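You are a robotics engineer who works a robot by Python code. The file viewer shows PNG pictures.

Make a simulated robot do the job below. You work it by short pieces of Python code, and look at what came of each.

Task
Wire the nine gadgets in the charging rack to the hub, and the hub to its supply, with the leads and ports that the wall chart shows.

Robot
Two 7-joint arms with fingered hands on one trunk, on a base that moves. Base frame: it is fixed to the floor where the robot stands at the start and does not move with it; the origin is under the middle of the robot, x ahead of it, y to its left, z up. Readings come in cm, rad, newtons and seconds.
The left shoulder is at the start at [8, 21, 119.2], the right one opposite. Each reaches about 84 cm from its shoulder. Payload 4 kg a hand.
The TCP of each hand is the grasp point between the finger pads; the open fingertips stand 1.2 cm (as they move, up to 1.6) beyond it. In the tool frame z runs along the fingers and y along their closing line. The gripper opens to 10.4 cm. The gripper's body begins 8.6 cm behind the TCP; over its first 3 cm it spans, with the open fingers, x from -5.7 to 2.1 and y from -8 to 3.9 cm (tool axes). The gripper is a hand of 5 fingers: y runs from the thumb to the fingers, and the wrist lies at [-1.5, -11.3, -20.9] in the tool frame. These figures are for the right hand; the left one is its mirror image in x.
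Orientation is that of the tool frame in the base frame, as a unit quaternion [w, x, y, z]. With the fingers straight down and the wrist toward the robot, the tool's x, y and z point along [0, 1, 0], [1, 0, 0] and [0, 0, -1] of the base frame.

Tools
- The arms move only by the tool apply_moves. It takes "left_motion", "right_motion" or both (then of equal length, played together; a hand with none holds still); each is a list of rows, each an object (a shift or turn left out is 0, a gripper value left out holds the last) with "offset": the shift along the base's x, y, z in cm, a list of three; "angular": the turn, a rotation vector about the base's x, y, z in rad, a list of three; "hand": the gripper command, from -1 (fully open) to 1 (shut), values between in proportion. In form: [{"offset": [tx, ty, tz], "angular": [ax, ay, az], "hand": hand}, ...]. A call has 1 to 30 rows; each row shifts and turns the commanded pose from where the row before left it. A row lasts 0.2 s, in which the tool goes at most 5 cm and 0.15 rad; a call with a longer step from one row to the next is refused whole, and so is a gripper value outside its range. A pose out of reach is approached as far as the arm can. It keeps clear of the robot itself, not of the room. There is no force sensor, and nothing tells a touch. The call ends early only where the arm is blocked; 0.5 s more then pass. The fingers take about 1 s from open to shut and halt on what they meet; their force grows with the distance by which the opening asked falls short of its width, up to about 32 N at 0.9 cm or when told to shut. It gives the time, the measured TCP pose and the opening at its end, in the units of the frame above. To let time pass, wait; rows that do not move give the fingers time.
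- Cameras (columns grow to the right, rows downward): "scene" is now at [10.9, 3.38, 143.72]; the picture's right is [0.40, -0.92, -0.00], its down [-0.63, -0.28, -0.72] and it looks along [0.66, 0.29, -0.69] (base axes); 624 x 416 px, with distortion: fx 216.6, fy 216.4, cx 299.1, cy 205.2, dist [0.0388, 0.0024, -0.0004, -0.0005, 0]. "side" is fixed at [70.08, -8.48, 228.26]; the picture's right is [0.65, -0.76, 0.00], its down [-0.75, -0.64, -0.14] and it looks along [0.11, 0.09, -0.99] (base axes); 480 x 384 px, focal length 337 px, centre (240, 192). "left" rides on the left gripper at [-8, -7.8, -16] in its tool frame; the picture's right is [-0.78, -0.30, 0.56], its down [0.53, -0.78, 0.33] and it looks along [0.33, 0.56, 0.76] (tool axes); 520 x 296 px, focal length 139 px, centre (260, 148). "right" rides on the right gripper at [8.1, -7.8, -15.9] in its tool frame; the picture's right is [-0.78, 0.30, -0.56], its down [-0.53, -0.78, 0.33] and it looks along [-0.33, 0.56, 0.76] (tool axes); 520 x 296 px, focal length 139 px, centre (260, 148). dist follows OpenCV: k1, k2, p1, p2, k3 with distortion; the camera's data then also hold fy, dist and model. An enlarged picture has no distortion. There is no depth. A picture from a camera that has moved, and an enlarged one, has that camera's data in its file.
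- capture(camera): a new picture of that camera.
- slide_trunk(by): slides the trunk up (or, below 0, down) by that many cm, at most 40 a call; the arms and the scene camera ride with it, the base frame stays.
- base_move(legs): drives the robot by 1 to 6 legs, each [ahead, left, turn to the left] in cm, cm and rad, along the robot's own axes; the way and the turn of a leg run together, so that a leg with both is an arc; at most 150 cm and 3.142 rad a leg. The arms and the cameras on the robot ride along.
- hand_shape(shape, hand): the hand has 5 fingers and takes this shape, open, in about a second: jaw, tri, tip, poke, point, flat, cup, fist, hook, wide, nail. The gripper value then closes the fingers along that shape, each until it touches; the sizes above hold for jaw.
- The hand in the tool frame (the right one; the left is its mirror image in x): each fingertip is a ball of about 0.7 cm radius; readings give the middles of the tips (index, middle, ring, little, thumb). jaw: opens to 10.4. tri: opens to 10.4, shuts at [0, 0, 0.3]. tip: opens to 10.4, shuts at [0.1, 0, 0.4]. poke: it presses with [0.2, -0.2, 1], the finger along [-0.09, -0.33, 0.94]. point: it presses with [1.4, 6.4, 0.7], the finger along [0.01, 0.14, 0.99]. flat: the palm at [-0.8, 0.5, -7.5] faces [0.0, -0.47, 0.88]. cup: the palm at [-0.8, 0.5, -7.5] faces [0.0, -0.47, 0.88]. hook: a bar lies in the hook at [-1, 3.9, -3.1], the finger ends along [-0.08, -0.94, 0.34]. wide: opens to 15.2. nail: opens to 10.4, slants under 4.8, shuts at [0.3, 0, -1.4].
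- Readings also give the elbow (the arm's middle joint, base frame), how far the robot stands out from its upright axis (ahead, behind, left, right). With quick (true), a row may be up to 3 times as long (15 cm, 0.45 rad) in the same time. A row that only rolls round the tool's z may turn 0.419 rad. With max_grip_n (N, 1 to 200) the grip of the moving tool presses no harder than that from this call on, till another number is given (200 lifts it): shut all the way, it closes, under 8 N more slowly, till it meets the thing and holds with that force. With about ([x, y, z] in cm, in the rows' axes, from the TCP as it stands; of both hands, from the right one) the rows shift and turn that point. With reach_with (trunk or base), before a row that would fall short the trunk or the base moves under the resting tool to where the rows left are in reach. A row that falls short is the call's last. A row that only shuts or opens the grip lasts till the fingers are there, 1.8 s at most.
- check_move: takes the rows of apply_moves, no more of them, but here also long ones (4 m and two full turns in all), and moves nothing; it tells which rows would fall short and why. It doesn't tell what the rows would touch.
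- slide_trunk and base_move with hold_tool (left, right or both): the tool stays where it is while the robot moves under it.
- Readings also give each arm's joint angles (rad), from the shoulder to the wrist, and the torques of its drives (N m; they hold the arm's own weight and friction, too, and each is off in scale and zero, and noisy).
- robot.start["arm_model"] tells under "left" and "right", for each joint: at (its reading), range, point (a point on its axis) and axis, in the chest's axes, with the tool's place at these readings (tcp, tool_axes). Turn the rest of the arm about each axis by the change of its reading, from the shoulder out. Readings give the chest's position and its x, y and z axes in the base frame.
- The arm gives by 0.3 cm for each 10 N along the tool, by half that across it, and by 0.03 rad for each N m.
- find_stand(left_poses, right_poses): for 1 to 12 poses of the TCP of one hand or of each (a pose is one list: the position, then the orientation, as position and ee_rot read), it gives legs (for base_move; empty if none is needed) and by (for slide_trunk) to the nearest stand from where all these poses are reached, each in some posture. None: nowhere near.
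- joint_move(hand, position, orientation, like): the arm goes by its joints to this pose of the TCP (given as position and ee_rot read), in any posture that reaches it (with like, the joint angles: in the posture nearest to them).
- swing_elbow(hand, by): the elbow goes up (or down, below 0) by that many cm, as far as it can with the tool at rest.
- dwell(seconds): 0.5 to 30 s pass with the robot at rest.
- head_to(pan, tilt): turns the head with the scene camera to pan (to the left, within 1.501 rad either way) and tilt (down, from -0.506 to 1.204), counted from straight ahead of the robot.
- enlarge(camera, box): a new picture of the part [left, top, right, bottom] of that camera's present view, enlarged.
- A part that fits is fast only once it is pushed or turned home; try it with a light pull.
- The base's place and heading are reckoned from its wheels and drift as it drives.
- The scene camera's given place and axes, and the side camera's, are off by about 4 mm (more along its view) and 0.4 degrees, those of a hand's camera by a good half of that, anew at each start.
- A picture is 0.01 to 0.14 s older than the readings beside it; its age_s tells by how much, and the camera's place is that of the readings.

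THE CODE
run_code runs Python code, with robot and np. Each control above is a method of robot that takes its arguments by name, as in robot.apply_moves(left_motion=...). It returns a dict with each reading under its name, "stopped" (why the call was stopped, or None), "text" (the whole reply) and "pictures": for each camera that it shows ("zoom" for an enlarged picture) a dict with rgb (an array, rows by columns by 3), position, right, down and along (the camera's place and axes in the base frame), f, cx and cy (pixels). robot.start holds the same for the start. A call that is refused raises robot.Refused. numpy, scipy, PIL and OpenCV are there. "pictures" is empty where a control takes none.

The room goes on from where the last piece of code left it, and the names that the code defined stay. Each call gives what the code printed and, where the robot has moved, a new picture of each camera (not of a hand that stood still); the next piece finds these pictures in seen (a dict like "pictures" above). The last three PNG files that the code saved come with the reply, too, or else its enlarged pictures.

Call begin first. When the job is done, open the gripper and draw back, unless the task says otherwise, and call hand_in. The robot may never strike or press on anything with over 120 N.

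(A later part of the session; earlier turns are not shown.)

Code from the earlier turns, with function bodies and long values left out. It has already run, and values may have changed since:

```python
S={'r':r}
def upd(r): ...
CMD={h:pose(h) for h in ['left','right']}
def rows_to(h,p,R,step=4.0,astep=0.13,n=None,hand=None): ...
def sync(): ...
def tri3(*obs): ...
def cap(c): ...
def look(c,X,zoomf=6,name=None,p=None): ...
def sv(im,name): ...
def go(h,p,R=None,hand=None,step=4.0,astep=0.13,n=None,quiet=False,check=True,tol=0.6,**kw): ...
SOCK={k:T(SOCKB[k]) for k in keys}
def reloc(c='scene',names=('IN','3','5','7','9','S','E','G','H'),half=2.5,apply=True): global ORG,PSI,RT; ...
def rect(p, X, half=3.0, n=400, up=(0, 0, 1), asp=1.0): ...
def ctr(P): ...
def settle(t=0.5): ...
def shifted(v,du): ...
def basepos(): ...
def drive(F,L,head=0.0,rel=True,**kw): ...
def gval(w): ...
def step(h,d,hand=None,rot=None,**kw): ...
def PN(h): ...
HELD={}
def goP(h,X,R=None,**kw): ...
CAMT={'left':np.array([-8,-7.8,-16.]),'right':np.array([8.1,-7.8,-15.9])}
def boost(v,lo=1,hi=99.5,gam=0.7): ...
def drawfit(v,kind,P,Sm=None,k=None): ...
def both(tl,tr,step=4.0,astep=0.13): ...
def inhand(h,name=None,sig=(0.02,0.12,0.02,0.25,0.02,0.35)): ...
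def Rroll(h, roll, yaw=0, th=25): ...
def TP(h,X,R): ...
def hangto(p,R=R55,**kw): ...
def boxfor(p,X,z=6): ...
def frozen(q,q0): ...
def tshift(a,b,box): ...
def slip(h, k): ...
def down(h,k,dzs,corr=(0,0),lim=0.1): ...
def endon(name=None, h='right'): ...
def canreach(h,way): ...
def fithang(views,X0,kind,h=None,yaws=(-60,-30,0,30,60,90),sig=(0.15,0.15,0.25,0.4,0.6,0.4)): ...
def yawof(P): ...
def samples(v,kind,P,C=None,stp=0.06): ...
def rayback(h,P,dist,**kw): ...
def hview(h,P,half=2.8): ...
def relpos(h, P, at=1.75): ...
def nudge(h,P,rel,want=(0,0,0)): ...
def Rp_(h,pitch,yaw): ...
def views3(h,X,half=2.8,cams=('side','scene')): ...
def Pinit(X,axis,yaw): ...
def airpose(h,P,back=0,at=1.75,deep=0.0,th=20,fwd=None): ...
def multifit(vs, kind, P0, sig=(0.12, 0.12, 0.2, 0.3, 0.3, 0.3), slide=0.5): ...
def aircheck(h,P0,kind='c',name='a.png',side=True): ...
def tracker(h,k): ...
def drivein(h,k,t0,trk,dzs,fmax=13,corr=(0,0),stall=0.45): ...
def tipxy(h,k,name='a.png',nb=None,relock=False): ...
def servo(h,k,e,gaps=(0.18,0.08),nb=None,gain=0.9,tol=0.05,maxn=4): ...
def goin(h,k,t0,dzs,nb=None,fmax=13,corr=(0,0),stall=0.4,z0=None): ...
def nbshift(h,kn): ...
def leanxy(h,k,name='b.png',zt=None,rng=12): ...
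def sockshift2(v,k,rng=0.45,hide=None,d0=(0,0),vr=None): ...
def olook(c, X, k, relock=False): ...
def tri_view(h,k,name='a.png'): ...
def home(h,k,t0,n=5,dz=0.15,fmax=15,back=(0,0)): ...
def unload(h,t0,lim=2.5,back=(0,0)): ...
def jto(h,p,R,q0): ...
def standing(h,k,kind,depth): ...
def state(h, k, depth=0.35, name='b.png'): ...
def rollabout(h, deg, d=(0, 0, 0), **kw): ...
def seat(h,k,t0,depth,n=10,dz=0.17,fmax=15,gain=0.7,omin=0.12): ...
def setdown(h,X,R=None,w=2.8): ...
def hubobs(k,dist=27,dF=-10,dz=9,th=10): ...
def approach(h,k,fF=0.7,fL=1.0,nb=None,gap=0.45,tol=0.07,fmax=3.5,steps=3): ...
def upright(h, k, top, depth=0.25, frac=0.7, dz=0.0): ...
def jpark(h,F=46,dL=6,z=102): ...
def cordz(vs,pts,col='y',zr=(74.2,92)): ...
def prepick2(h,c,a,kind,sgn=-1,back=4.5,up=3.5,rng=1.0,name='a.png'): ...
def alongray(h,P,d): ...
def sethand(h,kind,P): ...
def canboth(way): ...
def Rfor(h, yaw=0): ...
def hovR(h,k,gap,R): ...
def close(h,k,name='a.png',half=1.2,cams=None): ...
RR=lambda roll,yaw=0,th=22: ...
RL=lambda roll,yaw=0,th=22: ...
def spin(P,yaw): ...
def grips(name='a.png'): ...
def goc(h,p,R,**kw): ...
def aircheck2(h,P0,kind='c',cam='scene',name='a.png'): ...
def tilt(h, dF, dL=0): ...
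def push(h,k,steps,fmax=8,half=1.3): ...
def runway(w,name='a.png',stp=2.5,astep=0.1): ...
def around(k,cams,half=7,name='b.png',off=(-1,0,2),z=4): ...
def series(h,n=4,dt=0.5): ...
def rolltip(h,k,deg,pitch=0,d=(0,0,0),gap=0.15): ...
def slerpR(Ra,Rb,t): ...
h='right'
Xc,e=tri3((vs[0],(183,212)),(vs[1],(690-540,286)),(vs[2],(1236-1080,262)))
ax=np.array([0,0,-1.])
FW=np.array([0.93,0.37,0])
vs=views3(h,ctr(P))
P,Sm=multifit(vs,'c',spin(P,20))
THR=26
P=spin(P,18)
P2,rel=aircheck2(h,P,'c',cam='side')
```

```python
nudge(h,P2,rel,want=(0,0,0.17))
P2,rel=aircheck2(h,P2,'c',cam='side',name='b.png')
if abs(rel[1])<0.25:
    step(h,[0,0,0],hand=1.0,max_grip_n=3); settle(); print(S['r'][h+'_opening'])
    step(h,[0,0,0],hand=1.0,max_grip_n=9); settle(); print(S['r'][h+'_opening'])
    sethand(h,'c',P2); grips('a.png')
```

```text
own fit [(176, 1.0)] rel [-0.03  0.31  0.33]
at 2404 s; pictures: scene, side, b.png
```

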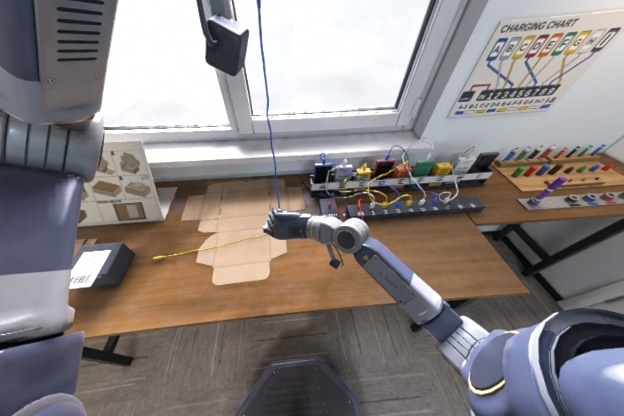

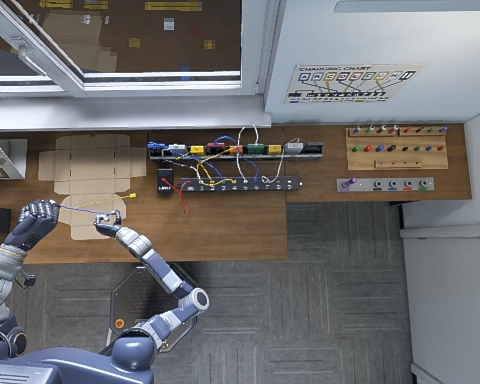

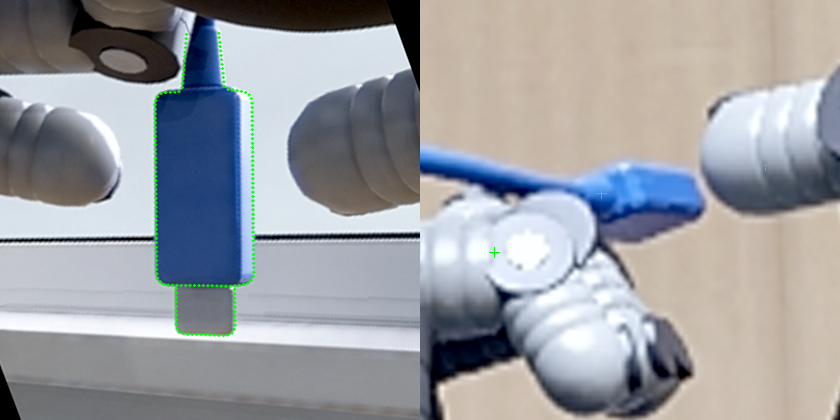

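```python
step(h,CMD[h][1][:,1]*0.12,n=2); settle()
step(h,[0,0,0],hand=1.0,max_grip_n=3); settle(); print(S['r'][h+'_opening'])
step(h,[0,0,0],hand=1.0,max_grip_n=9); settle(); print(S['r'][h+'_opening'])
sethand(h,'c',P2); grips('a.png')
```

```text
0.77
0.64
inhand [(114, 0.96)] [-0.043 -0.234 -0.101]
left axis [ 0.97  0.09 -0.22] rel [-0.83 -0.17  0.71] open 0.71
inhand [(124, 1.0)] [ 0.025 -0.097  0.027]
right axis [ 0.9  -0.09  0.43] rel [-0.04  0.51  0.29] open 0.64
at 2408 s; pictures: scene, right, side, a.png
```

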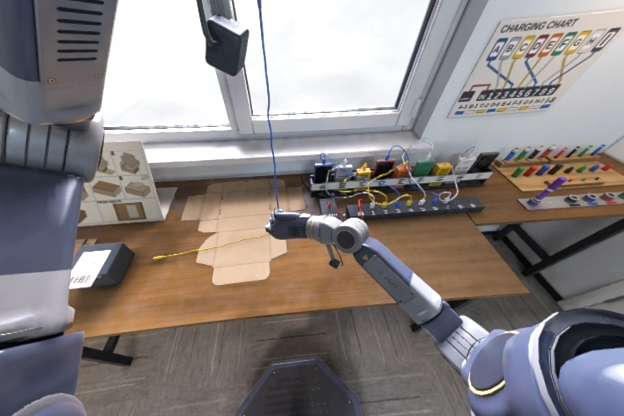

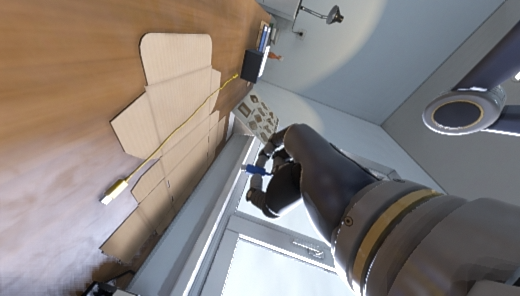

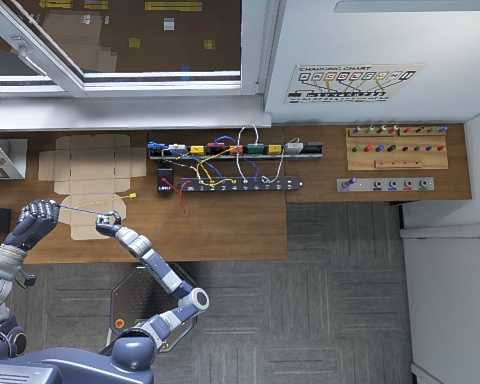

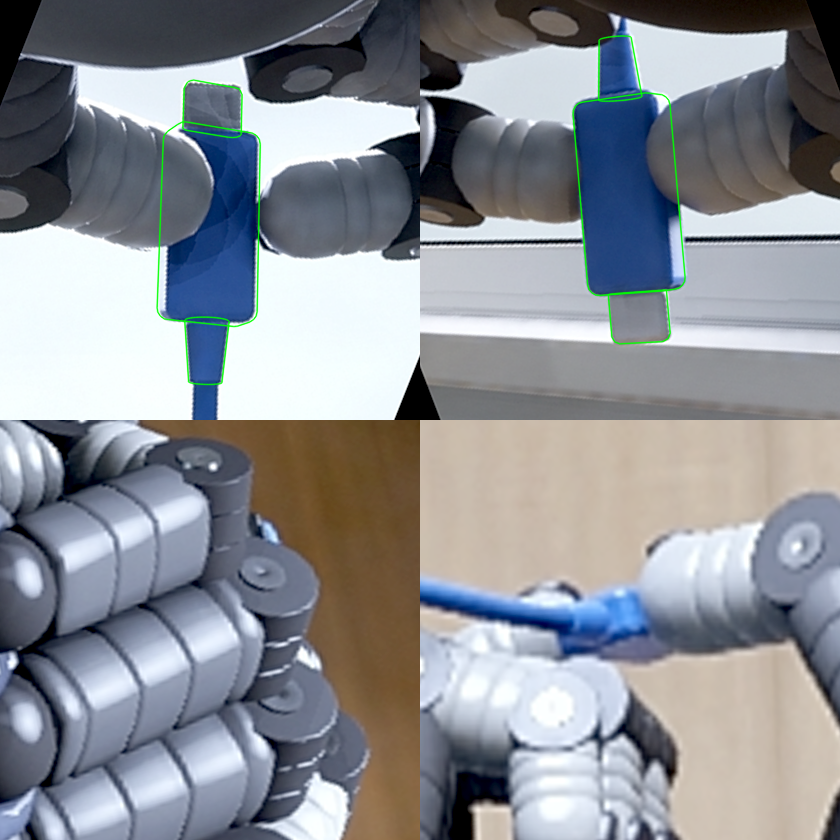

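```python
way=[(([64,8,136],RL(0,0,22)),([55,-2,101],RR(0,18,25))),
     (([71,11,122],RL(0,-20,22)),([53,-4,116],RR(0,18,25))),
     (([70,8,110],RL(0,-25,22)),([53,-4,128],RR(0,18,25))),
     (([64,3,106],RL(0,-25,22)),([53,-3,135],RR(0,18,25)))]
for i in range(1,5): print(canboth(way[:i]))
```

```text
(True, 'every row is in reach\nleft fingertips at the last pose, as now bent (base frame): [[41.2, 47.4, 136.0], [37.8, 46.1, 138.6], [37.6, 46.2, 140.4], [37.5, 46.2, 141.7], [39.5, 49.0, 136.1]]\nright finger')
(True, 'every row is in reach\nleft fingertips at the last pose, as now bent (base frame): [[43.8, 54.3, 122.0], [40.2, 54.2, 124.6], [40.1, 54.3, 126.4], [39.9, 54.4, 127.7], [42.8, 56.3, 122.1]]\nright finger')
(True, 'every row is in reach\nleft fingertips at the last pose, as now bent (base frame): [[45.1, 51.4, 110.0], [41.5, 51.6, 112.6], [41.4, 51.8, 114.4], [41.3, 51.8, 115.7], [44.3, 53.5, 110.1]]\nright finger')
(True, 'every row is in reach\nleft fingertips at the last pose, as now bent (base frame): [[44.3, 43.6, 106.0], [40.7, 43.8, 108.6], [40.6, 44.0, 110.4], [40.4, 44.1, 111.7], [43.4, 45.7, 106.1]]\nright finger')
at 2408 s; pictures: scene, side
```

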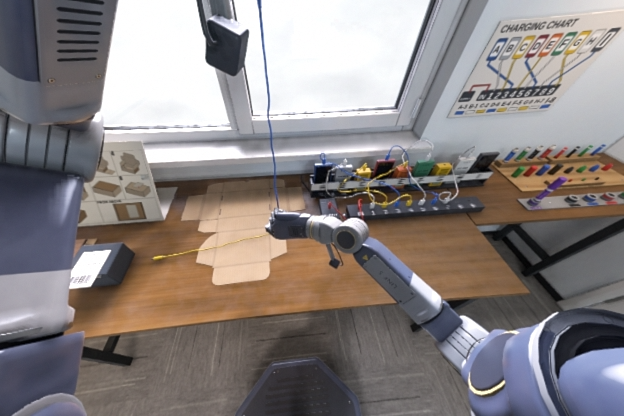

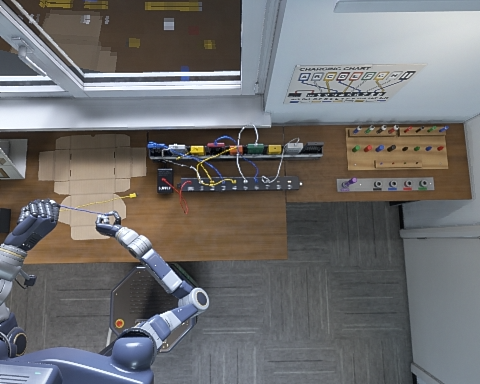

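```python
runway(way[:3],stp=2.0)
```

```text
left p [ 65.303   8.006 135.77 ] err [-0.124  0.006  0.109] rot err deg [ 0.34  -0.066 -0.01 ] open 0.68 q [ 0.379  1.574 -0.469  1.573  1.084 -1.463 -1.112]
right p [ 56.33   -1.595 100.59 ] err [-0.008 -0.03   0.003] rot err deg [-0.172  0.325 -0.252] open 0.64 q [ 0.953  0.607 -1.354  2.035 -2.122  0.885  1.534]
left p [ 72.332  10.53  121.75 ] err [-0.009  0.018  0.089] rot err deg [ 0.055 -0.331 -0.205] open 0.68 q [ 0.419  1.196 -0.412  1.346  1.395 -1.36  -1.861]
right p [ 54.345  -3.404 115.55 ] err [ 0.007  0.161 -0.037] rot err deg [-0.039  0.195 -0.313] open 0.55 q [ 0.75   1.063 -0.929  2.149 -1.902  1.136  1.963]
left p [ 71.322   7.585 109.76 ] err [0.029 0.188 0.099] rot err deg [-0.084 -0.28  -0.228] open 0.68 q [ 0.414  0.906 -0.473  1.398  1.401 -1.288 -2.098]
right p [ 54.327  -3.596 127.64 ] err [-0.011 -0.03   0.053] rot err deg [-0.267  0.185 -0.151] open 0.55 q [ 0.632  1.466 -0.661  1.957 -1.669  1.276  2.121]
inhand [(120, 1.0)] [-0.161  0.082  0.242]
left axis [ 0.96  0.05 -0.29] rel [-0.64  0.09  0.71] open 0.68
inhand [(122, 0.98)] [ 0.026 -0.073  0.096]
right axis [ 0.91 -0.    0.41] rel [0.11 0.38 0.24] open 0.55
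at 2415 s; pictures: scene, right, left, side, a.png
```

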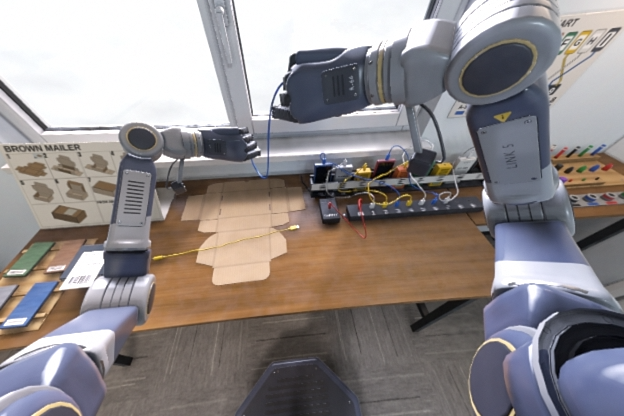

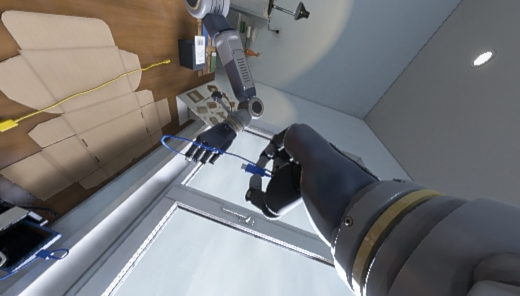

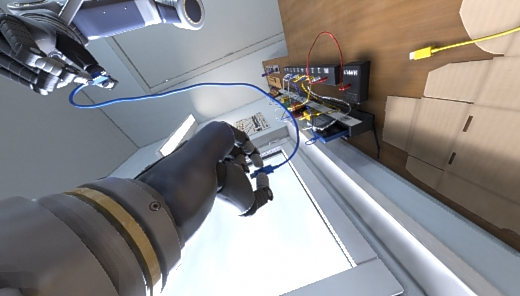

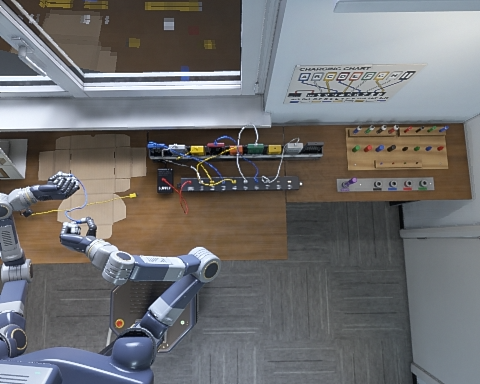

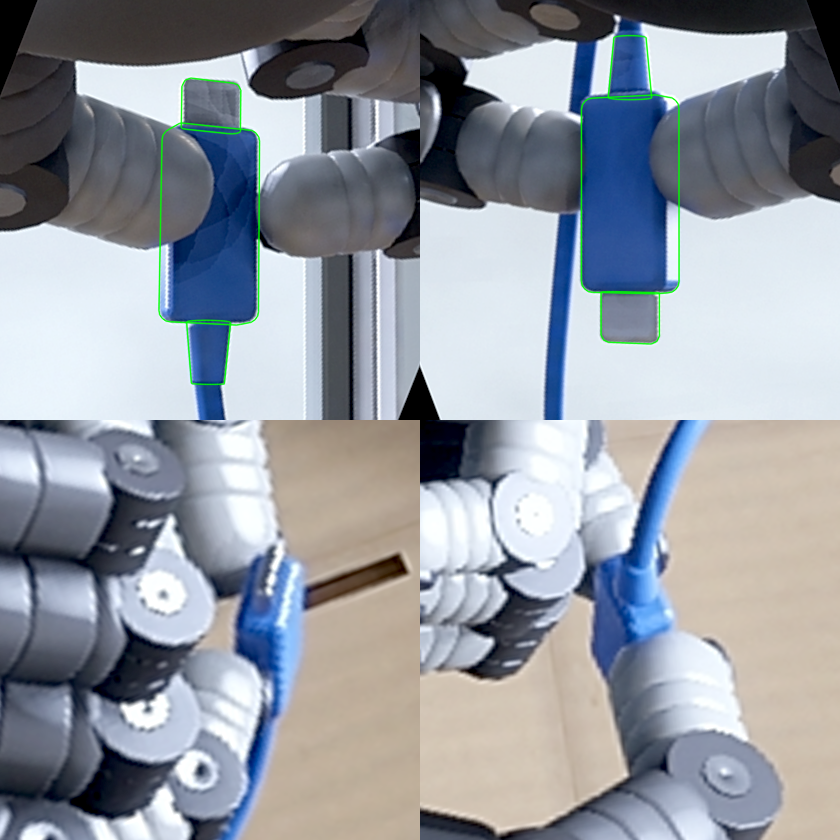

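```python
(Xl,Rl),(Xr,R_)=(([61,4,103],RL(0,-25,22)),([53,-3,134],RR(0,18,25)))
both(TP('left',Xl,Rl),TP('right',Xr,R_),step=1.5); print(S['r']['left_opening'],S['r']['right_opening'])
step('left',[0,0,0],hand=gval(4.0)); HELD.pop('left')
step('left',[-5,5,1],n=3); goP('left',[50,16,100],RL(0,-25,22),quiet=True,hand=gval(2.6))
upd(robot.dwell(seconds=14)); grips('a.png')
```

```text
left p [ 62.291   3.407 102.84 ] err [-0.002  0.01   0.179] rot err deg [-0.005 -0.219 -0.061] open 0.68 q [ 0.464  0.52  -0.565  1.759  1.23  -1.241 -2.073]
right p [ 54.132  -2.517 133.68 ] err [-0.206  0.048  0.093] rot err deg [-0.289  0.09  -0.182] open 0.55 q [ 0.569  1.66  -0.595  1.799 -1.6    1.323  2.157]
0.68 0.55
inhand [(119, 1.0)] [-0.187 -0.033 -0.086]
right axis [ 0.93 -0.03  0.38] rel [0.11 0.24 0.37] open 0.57
at 2436 s; pictures: scene, right, left, side, a.png
```

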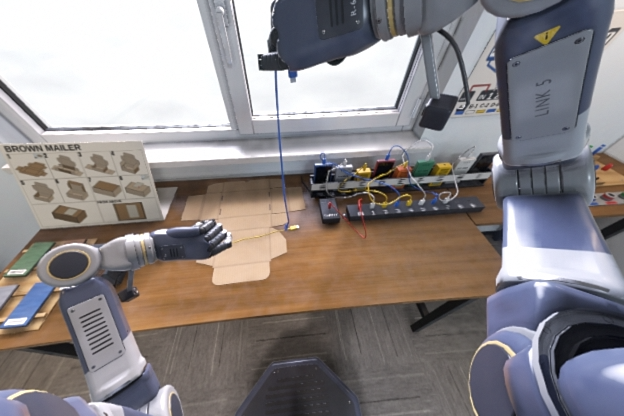

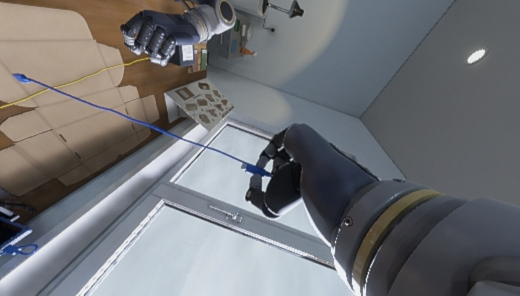

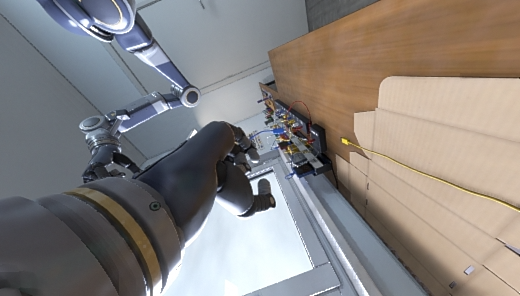

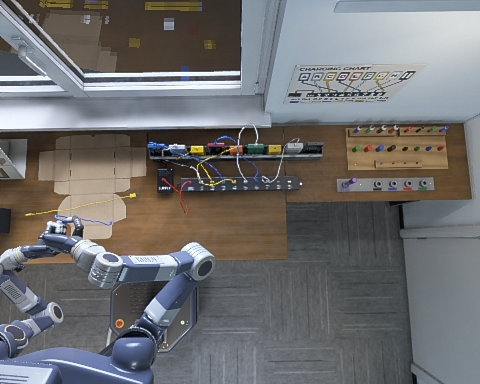

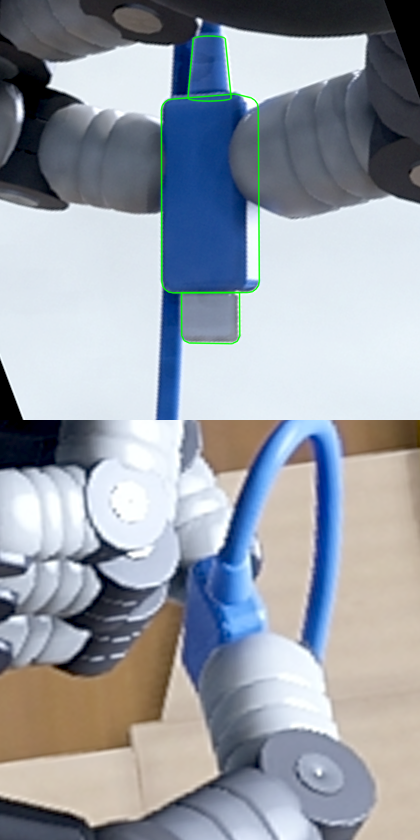

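```python
ps=cap('scene'); pd_=cap('side'); pl=cap('left')
X,e=tri3((ps,(288,227)),(pd_,(109,223)),(pl,(279,131))); print(X,e)
vs=views3('left',X,half=3.2); sv(np.hstack([v['rgb'] for v in vs]),'a.png')
```

```text
[54.527 -0.618 93.777] [0.579, 0.507, 0.244]
at 2436 s; pictures: a.png
```

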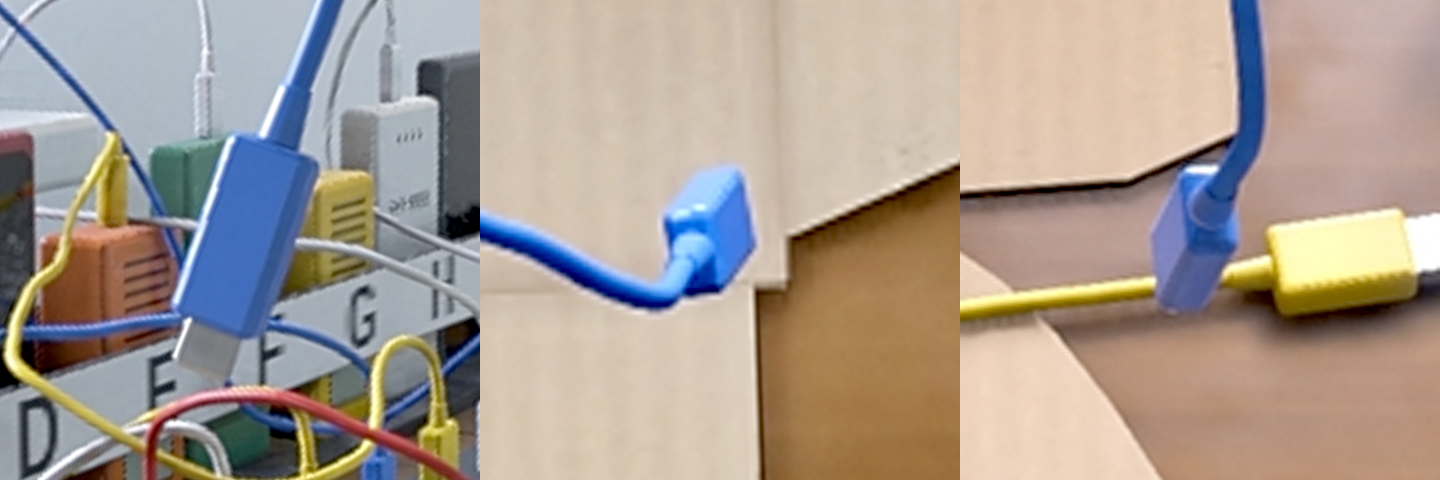

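```python
h='left'
vs[1]=shifted(vs[1],np.array([0,-17.]))
Xc,e=tri3((vs[0],(247,235)),(vs[1],(711-480,232)),(vs[2],(1194-960,240))); print(Xc,e)
ax=np.array([0.28,0.17,-0.94]); ax/=np.linalg.norm(ax); P,Sm=multifit(vs,'c',Pinit(Xc+ax*1.3,ax,-75))
sv(np.hstack([drawfit(v,'c',P,s) for v,s in zip(vs,Sm)]),'b.png')
FW=np.array([0.3,-0.95,0])
rows=rows_to(h,*rayback(h,P,8,th=21,fwd=FW),step=10,astep=0.4); print(robot.check_move(left_motion=rows)['text'][:250])
rows=rows_to(h,*rayback(h,P,0,th=21,fwd=FW),step=10,astep=0.4); print(robot.check_move(left_motion=rows)['text'][:250]); print(airpose(h,P,th=21,fwd=FW))
```

```text
[54.402 -0.545 93.879] [0.033, 0.011, 0.034]
at [54.75 -0.31 92.62] axis [ 0.28  0.16 -0.95] yaw -80.8 [(175, 0.99), (78, 1.0), (87, 0.99)]
every row is in reach
left fingertips at the last pose, as now bent (base frame): [[34.3, 40.6, 94.9], [33.3, 43.3, 98.0], [33.2, 43.0, 99.8], [32.9, 42.9, 101.0], [36.6, 43.8, 96.2]]
every row is in reach
left fingertips at the last pose, as now bent (base frame): [[38.2, 33.6, 93.9], [37.1, 36.3, 97.0], [37.0, 36.1, 98.8], [36.7, 35.9, 100.0], [40.4, 36.8, 95.2]]
(array([54.497, -1.913, 93.81 ]), array([[-0.19 , -0.941,  0.28 ],
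       [-0.502, -0.152, -0.852],
       [ 0.844, -0.303, -0.443]]))
at 2436 s; pictures: scene, side, b.png
```

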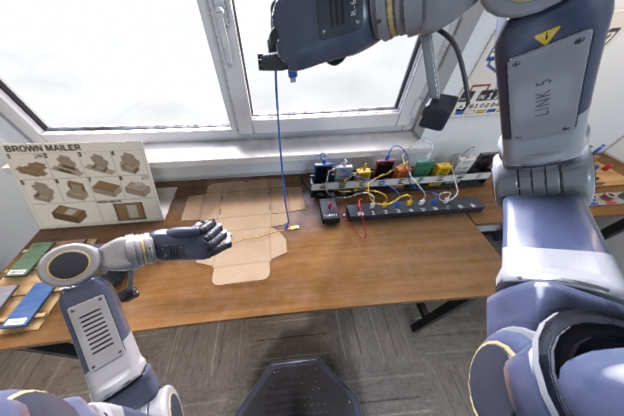

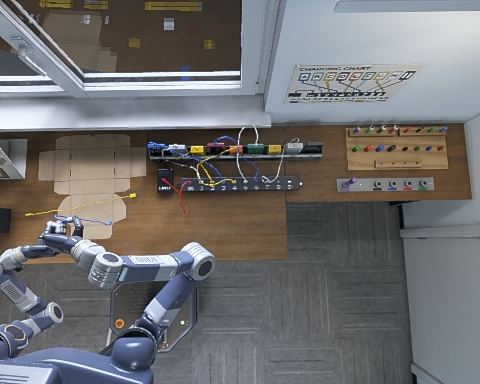

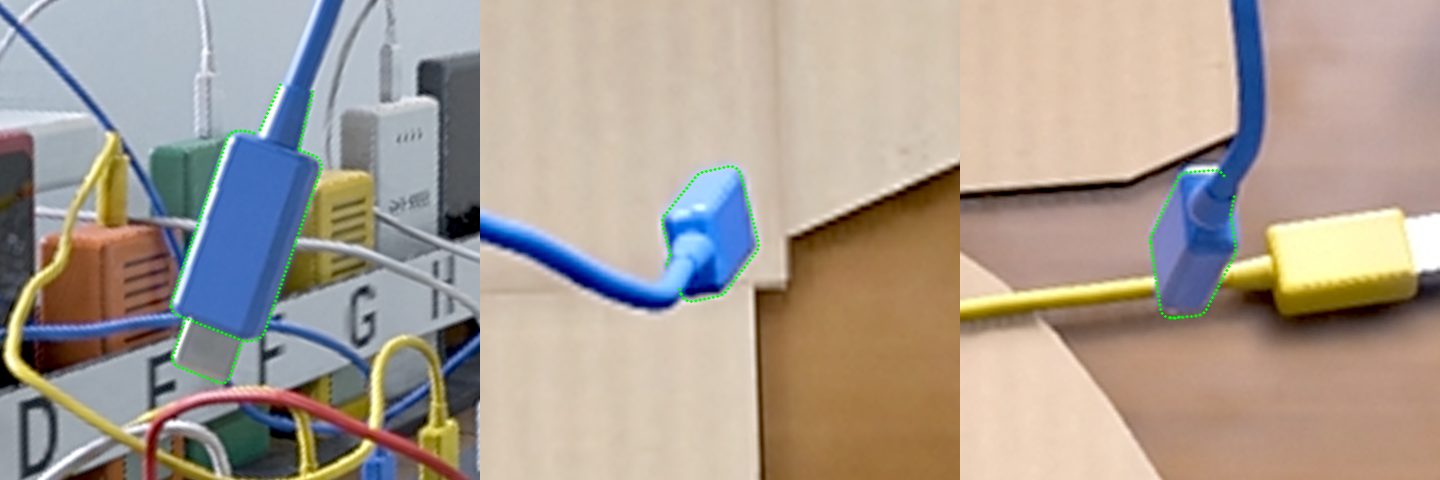

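```python
go(h,*rayback(h,P,10,th=21,fwd=FW),hand=gval(2.6),quiet=True,step=3)
go(h,*rayback(h,P,5,th=21,fwd=FW),step=2); settle(); upd(robot.dwell(seconds=3))
vs=views3(h,ctr(P)); vs[1]=shifted(vs[1],np.array([0,-17.])); P,Sm=multifit(vs,'c',P)
sv(np.hstack([drawfit(v,'c',P,s) for v,s in zip(vs,Sm)]),'a.png'); print(S['r']['right_opening'])
```

```text
left p [55.68   2.913 94.69 ] err [-0.115  0.036  0.267] rot err deg [-0.297 -0.186 -0.334] open 2.49 q [ 0.468  0.81  -0.785  1.271  1.611 -1.81  -2.925]
at [54.78 -0.28 92.54] axis [ 0.28  0.12 -0.95] yaw 88.0 [(177, 1.0), (80, 1.0), (91, 0.84)]
0.58
at 2442 s; pictures: scene, left, side, a.png
```

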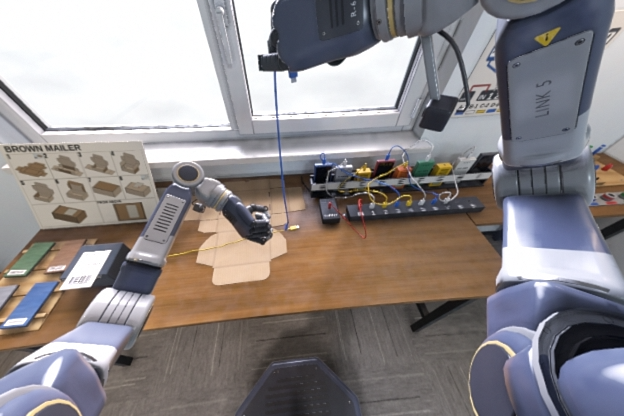

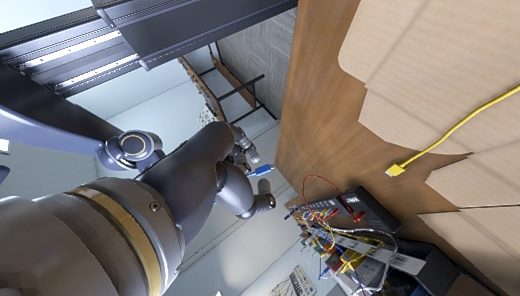

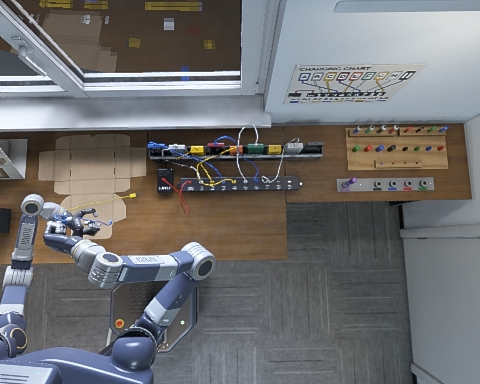

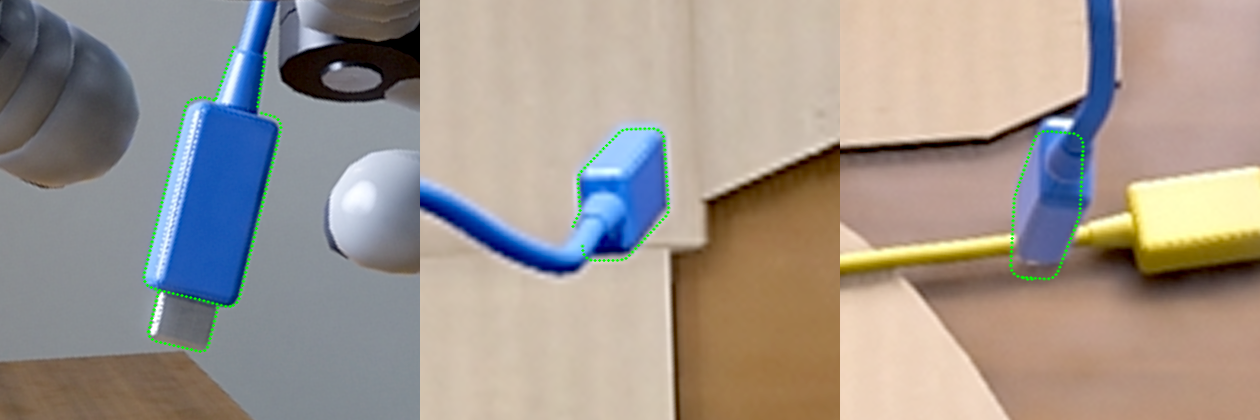

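```python
for i in range(3):
    upd(robot.dwell(seconds=1.3))
    vs=views3(h,ctr(P)); vs[1]=shifted(vs[1],np.array([0,-19.])); vs[2]=shifted(vs[2],np.array([5,-10.])); P,Sm=multifit(vs,'c',P)
sv(np.hstack([drawfit(v,'c',P,s) for v,s in zip(vs,Sm)]),'a.png')
for d in (2.5,0):
    rows=rows_to(h,*rayback(h,P,d,th=21,fwd=FW),step=10,astep=0.4); print(robot.check_move(left_motion=rows)['text'][:150])
```

```text
at [54.79 -0.24 92.55] axis [ 0.28  0.14 -0.95] yaw 90.0 [(176, 1.0), (80, 1.0), (89, 0.94)]
at [54.79 -0.25 92.54] axis [ 0.29  0.14 -0.95] yaw -89.8 [(176, 0.99), (81, 1.0), (88, 0.97)]
at [54.79 -0.25 92.54] axis [ 0.29  0.14 -0.95] yaw -88.1 [(176, 1.0), (80, 1.0), (89, 0.97)]
every row is in reach
left fingertips at the last pose, as now bent (base frame): [[37.0, 36.1, 94.1], [36.3, 39.0, 97.3], [36.2, 38.7, 99.1], [35.9, 
every row is in reach
left fingertips at the last pose, as now bent (base frame): [[38.0, 33.8, 93.8], [37.3, 36.7, 96.9], [37.1, 36.4, 98.7], [36.9,
at 2446 s; pictures: scene, side, a.png
```

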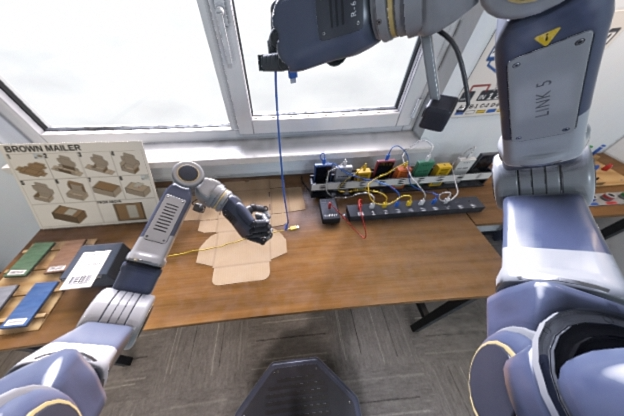

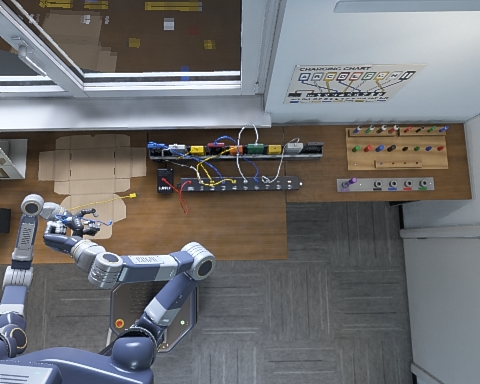

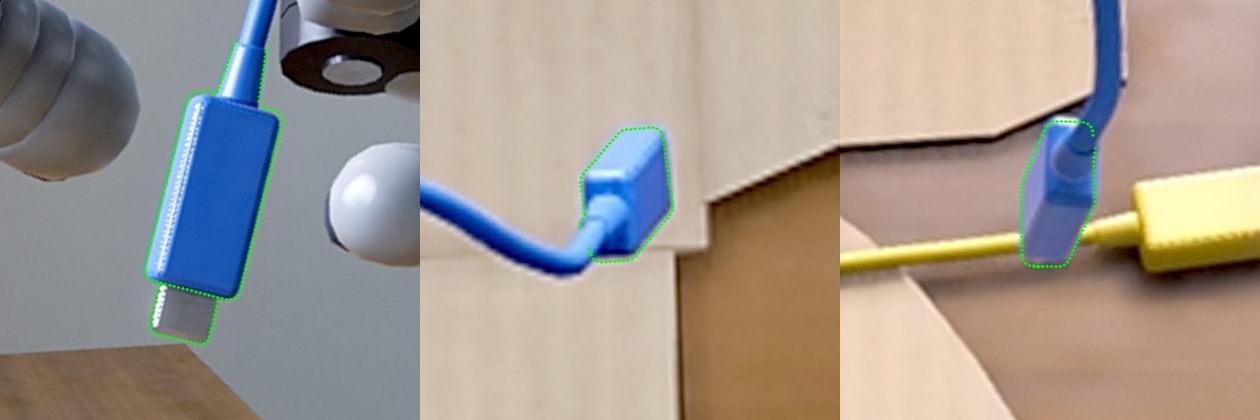

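```python
goc(h,*rayback(h,P,2.2,th=21,fwd=FW),step=1.2,quiet=True); settle()
goc(h,*airpose(h,P,th=21,fwd=FW),step=0.8); settle(); upd(robot.dwell(seconds=1))
P2,rel=aircheck2(h,P,'c',cam='side',name='a.png')
P2,rel=aircheck2(h,P2,'c',cam='scene',name='b.png')
```

```text
left p [54.458 -1.719 93.64 ] err [0.082 0.093 0.149] rot err deg [-0.278 -0.162 -0.343] open 2.49 q [ 0.342  0.848 -0.829  1.199  1.634 -1.787 -2.96 ]
own fit [(175, 1.0)] rel [-0.16  0.04  0.47]
own fit [(175, 1.0)] rel [-0.16  0.04  0.48]
at 2450 s; pictures: scene, left, side, a.png, b.png
```

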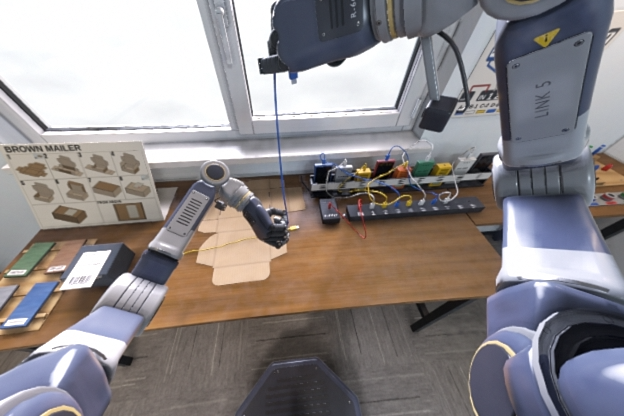

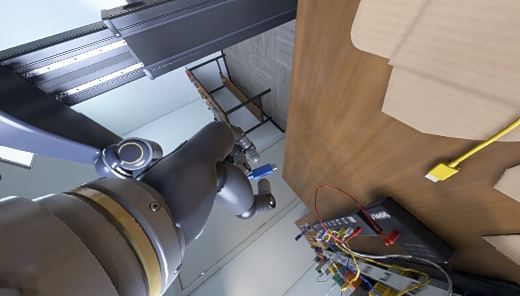

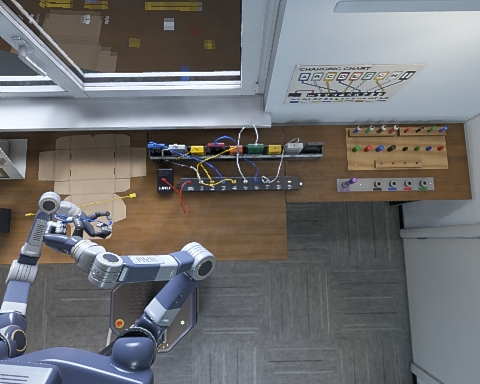

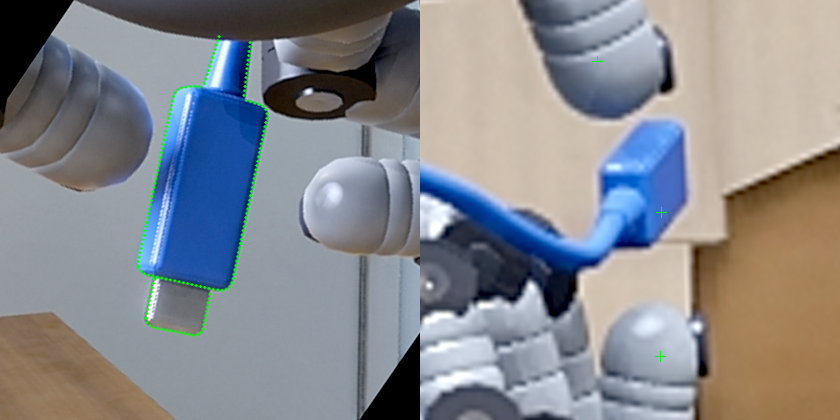

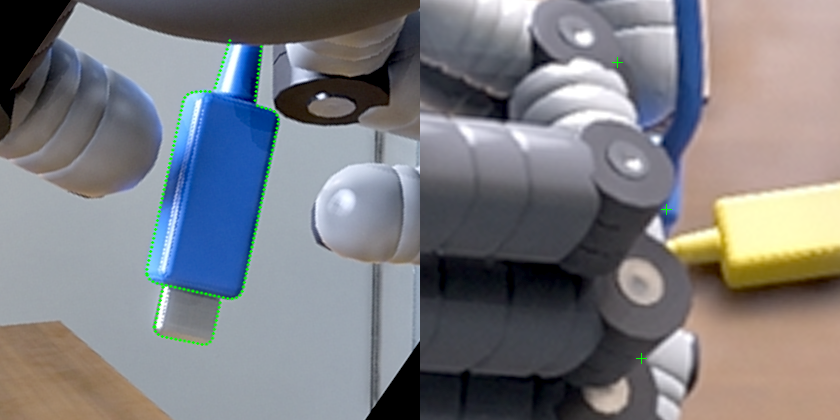

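```python
nudge(h,P2,rel,want=(0,0.08,0.34))
P2,rel=aircheck2(h,P2,'c',cam='side',name='b.png')
if abs(rel[1])<0.35:
    step(h,[0,0,0],hand=1.0,max_grip_n=3); settle(); print(S['r'][h+'_opening'])
    step(h,[0,0,0],hand=1.0,max_grip_n=9); settle(); print(S['r'][h+'_opening'])
    sethand(h,'c',P2); grips('a.png')
```

```text
own fit [(175, 1.0)] rel [-0.17  0.22  0.03]
0.69
0.68
inhand [(107, 0.99)] [ 0.108 -0.027  0.066]
left axis [-0.94 -0.07  0.34] rel [-0.32  0.38  0.08] open 0.68
inhand [(117, 0.99)] [ 0.156 -0.062  0.116]
right axis [0.93 0.   0.37] rel [0.07 0.3  0.34] open 0.57
at 2455 s; pictures: scene, left, side, b.png, a.png
```

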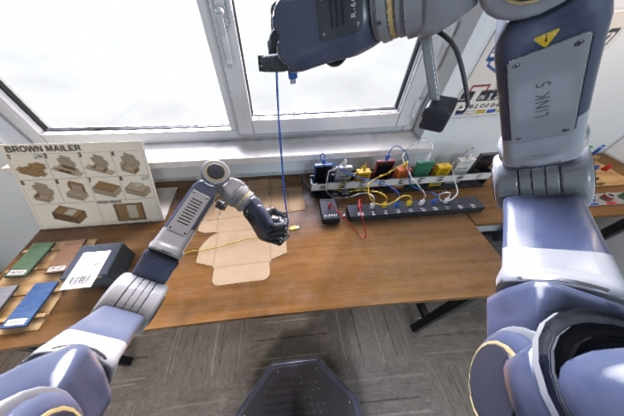

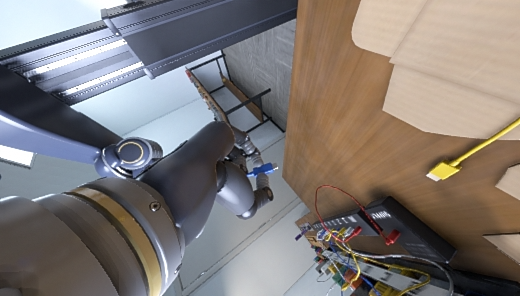

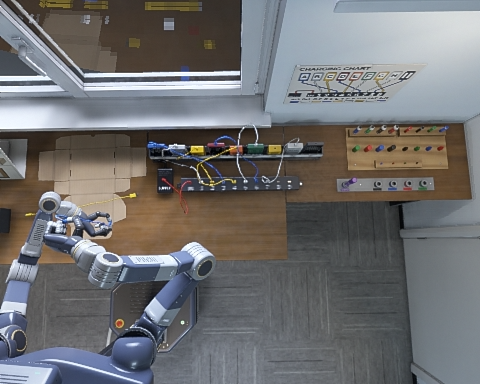

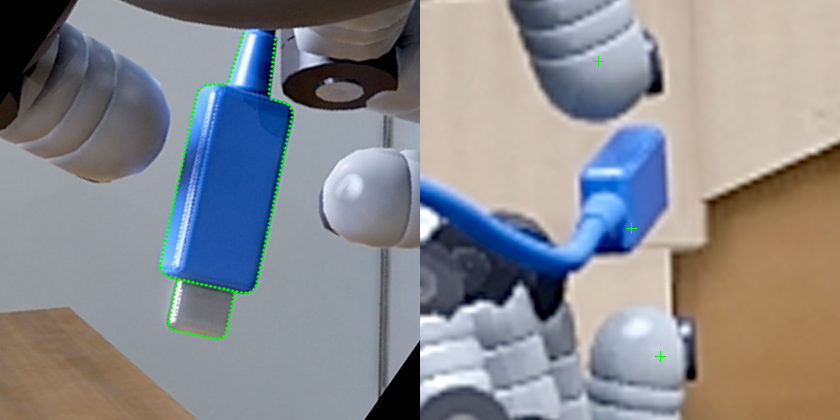

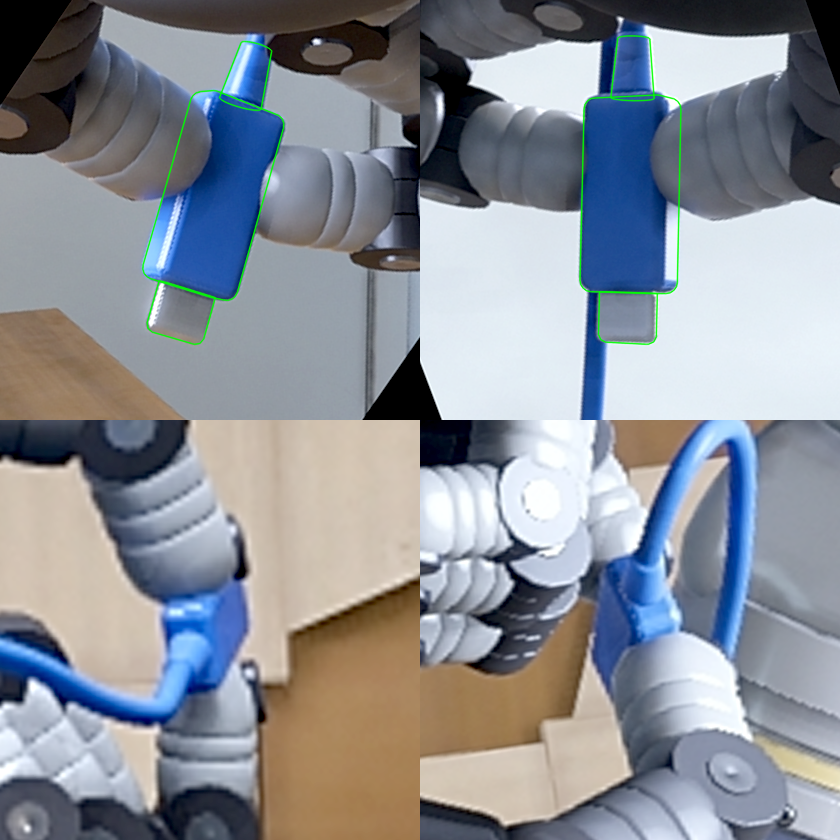

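```python
way=[(([58,8,97],RL(0,-60,24)),([53,-6,129],RR(0,18,25))),
     (([58,14,101],RL(0,-30,22)),([54,-14,116],RR(0,10,24))),
     (([55,15,103],RL(0,-10,22)),([55,-19,103],RR(0,5,23)))]
r=canboth(way); print(r)
if r[0]: runway(way,stp=2.0)
```

```text
(True, 'every row is in reach\nleft fingertips at the last pose, as now bent (base frame): [[29.5, 46.2, 103.0], [25.9, 45.2, 105.9], [25.7, 45.3, 107.6], [25.7, 45.4, 108.9], [28.3, 48.0, 103.2]]\nright finger')
left p [58.767  6.883 96.91 ] err [0.06  0.108 0.299] rot err deg [-0.065 -0.329 -0.196] open 0.68 q [ 0.578  0.742 -0.686  1.262  1.73  -1.723 -2.644]
right p [ 54.275  -5.478 128.64 ] err [-0.064  0.087  0.053] rot err deg [-0.078  0.303 -0.199] open 0.57 q [ 0.675  1.475 -0.62   1.937 -1.602  1.302  2.077]
left p [ 59.307  13.356 101.01 ] err [0.071 0.07  0.349] rot err deg [-0.024 -0.485  0.154] open 0.68 q [ 0.829  0.51  -0.632  1.714  1.508 -1.489 -2.313]
right p [ 55.39  -13.676 115.72 ] err [-0.002  0.078  0.109] rot err deg [-0.022 -0.048  0.189] open 0.57 q [ 0.998  0.946 -0.81   2.154 -1.756  1.241  1.758]
left p [ 56.477  14.673 103.06 ] err [ 0.072 -0.079  0.399] rot err deg [ 0.076  0.056 -0.17 ] open 0.68 q [ 0.902  0.278 -0.634  2.084  1.18  -1.384 -2.03 ]
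right p [ 56.502 -18.7   102.82 ] err [0.086 0.176 0.184] rot err deg [-0.017  0.145  0.113] open 0.55 q [ 1.333  0.4   -1.056  2.101 -1.899  1.241  1.201]
inhand [(102, 1.0)] [0.377 0.014 0.278]
left axis [-0.95 -0.03  0.31] rel [-0.07 -0.05  0.17] open 0.68
inhand [(117, 1.0)] [-0.194  0.025 -0.321]
right axis [ 0.91 -0.05  0.4 ] rel [-0.1   0.19  0.22] open 0.55
at 2461 s; pictures: scene, right, left, side, a.png
```

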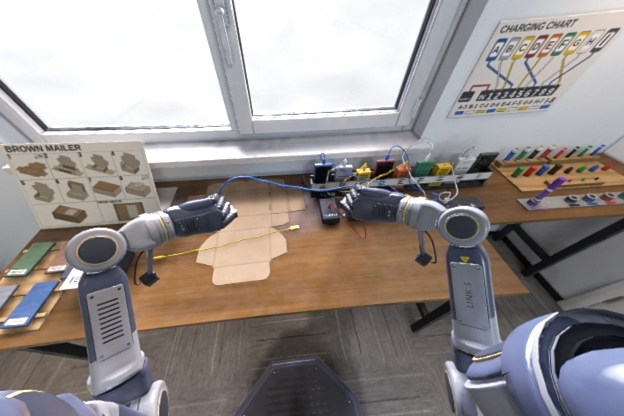

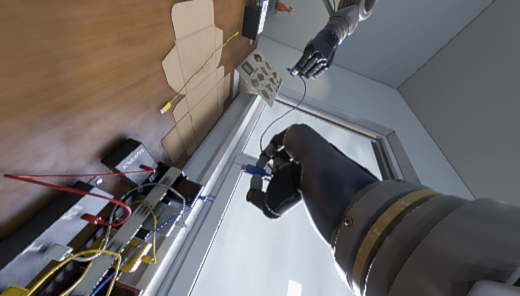

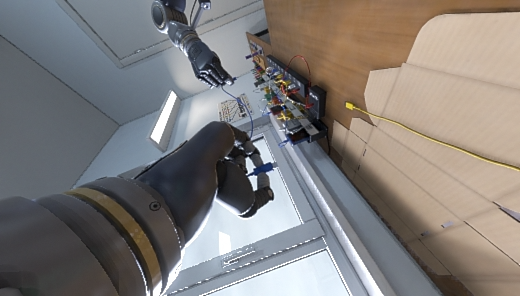

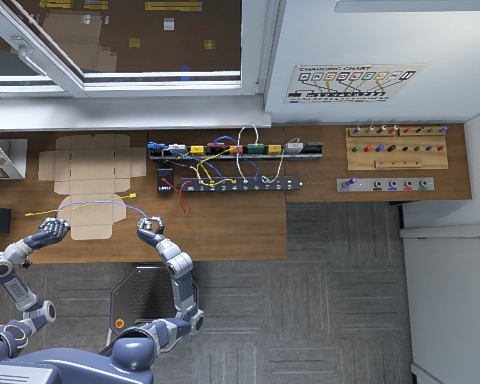

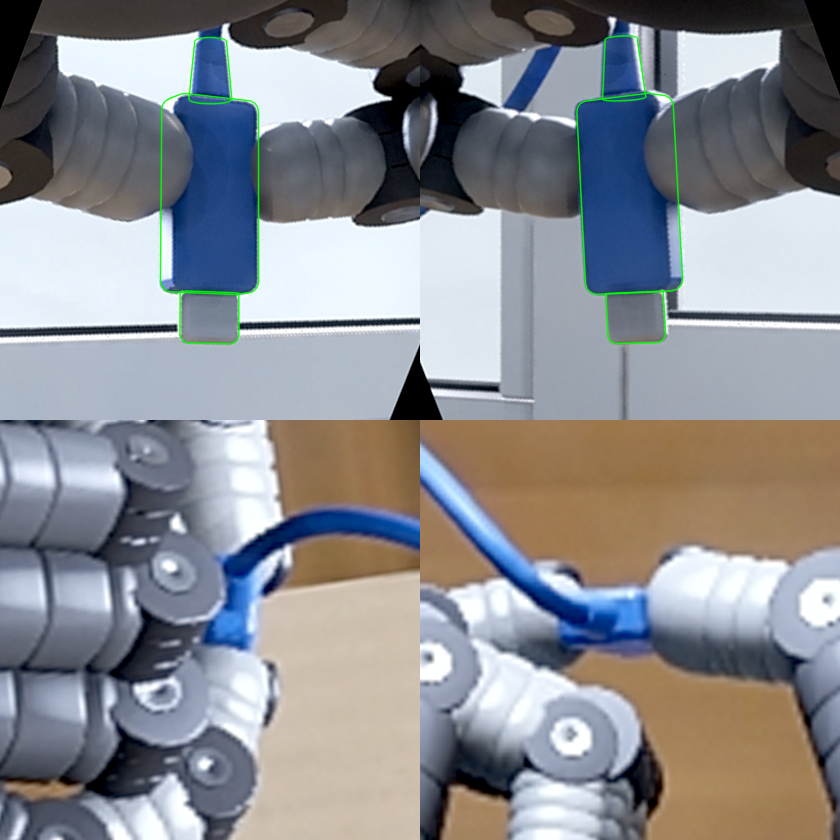

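```python
drive(10.3,-49.5,rel=False); print(S['r']['left_opening'],S['r']['right_opening'])
upd(robot.head_to(pan=-0.2,tilt=0.8))
reloc(names=('8','9','G','I')); print(basepos())
upd(robot.slide_trunk(by=-9,hold_tool='both')); settle(); sync()
h='right'; k='8'
inhand('right',None,sig=(0.1,0.12,0.1,0.25,0.1,0.35))
R=Rfor('right'); print(R.round(2), np.degrees(np.arcsin(-R[2,2])))
tr_=hovR('right',k,1.2,R); tl=hubobs(k,dist=38,dz=12.5,dF=-15,th=12)
print(tr_[0],tl[0]+tl[1]@PN('left'), 'cam',tr_[0]+R@CAMT['right'],S['r']['chest position'])
X=SOCK[k]+[0,2,3]
sv(np.hstack([boost(rect(look(c,X,4),X,9,500))['rgb'] for c in ('left','right','side')]),'a.png')
```

```text
base (array([ 10.01 , -51.063]), np.float64(0.0036651727099340503))
0.68 0.52
reloc n 3 deg 0.514 shift [0.065 0.065] res 0.031
(array([ 10.157, -50.48 ]), np.float64(-0.005304971607064557))
inhand [(117, 1.0)] [-0.027  0.018  0.109]
[[-0.41 -0.09  0.91]
 [ 0.04  0.99  0.12]
 [-0.91  0.08 -0.4 ]] 23.836514620678134
[ 74.205 -69.937  80.565] [ 69.067 -45.797  94.341] cam [ 57.186 -79.27   78.975] [42.81, -31.57, 111.34]
at 2469 s; pictures: scene, right, left, side, a.png
```

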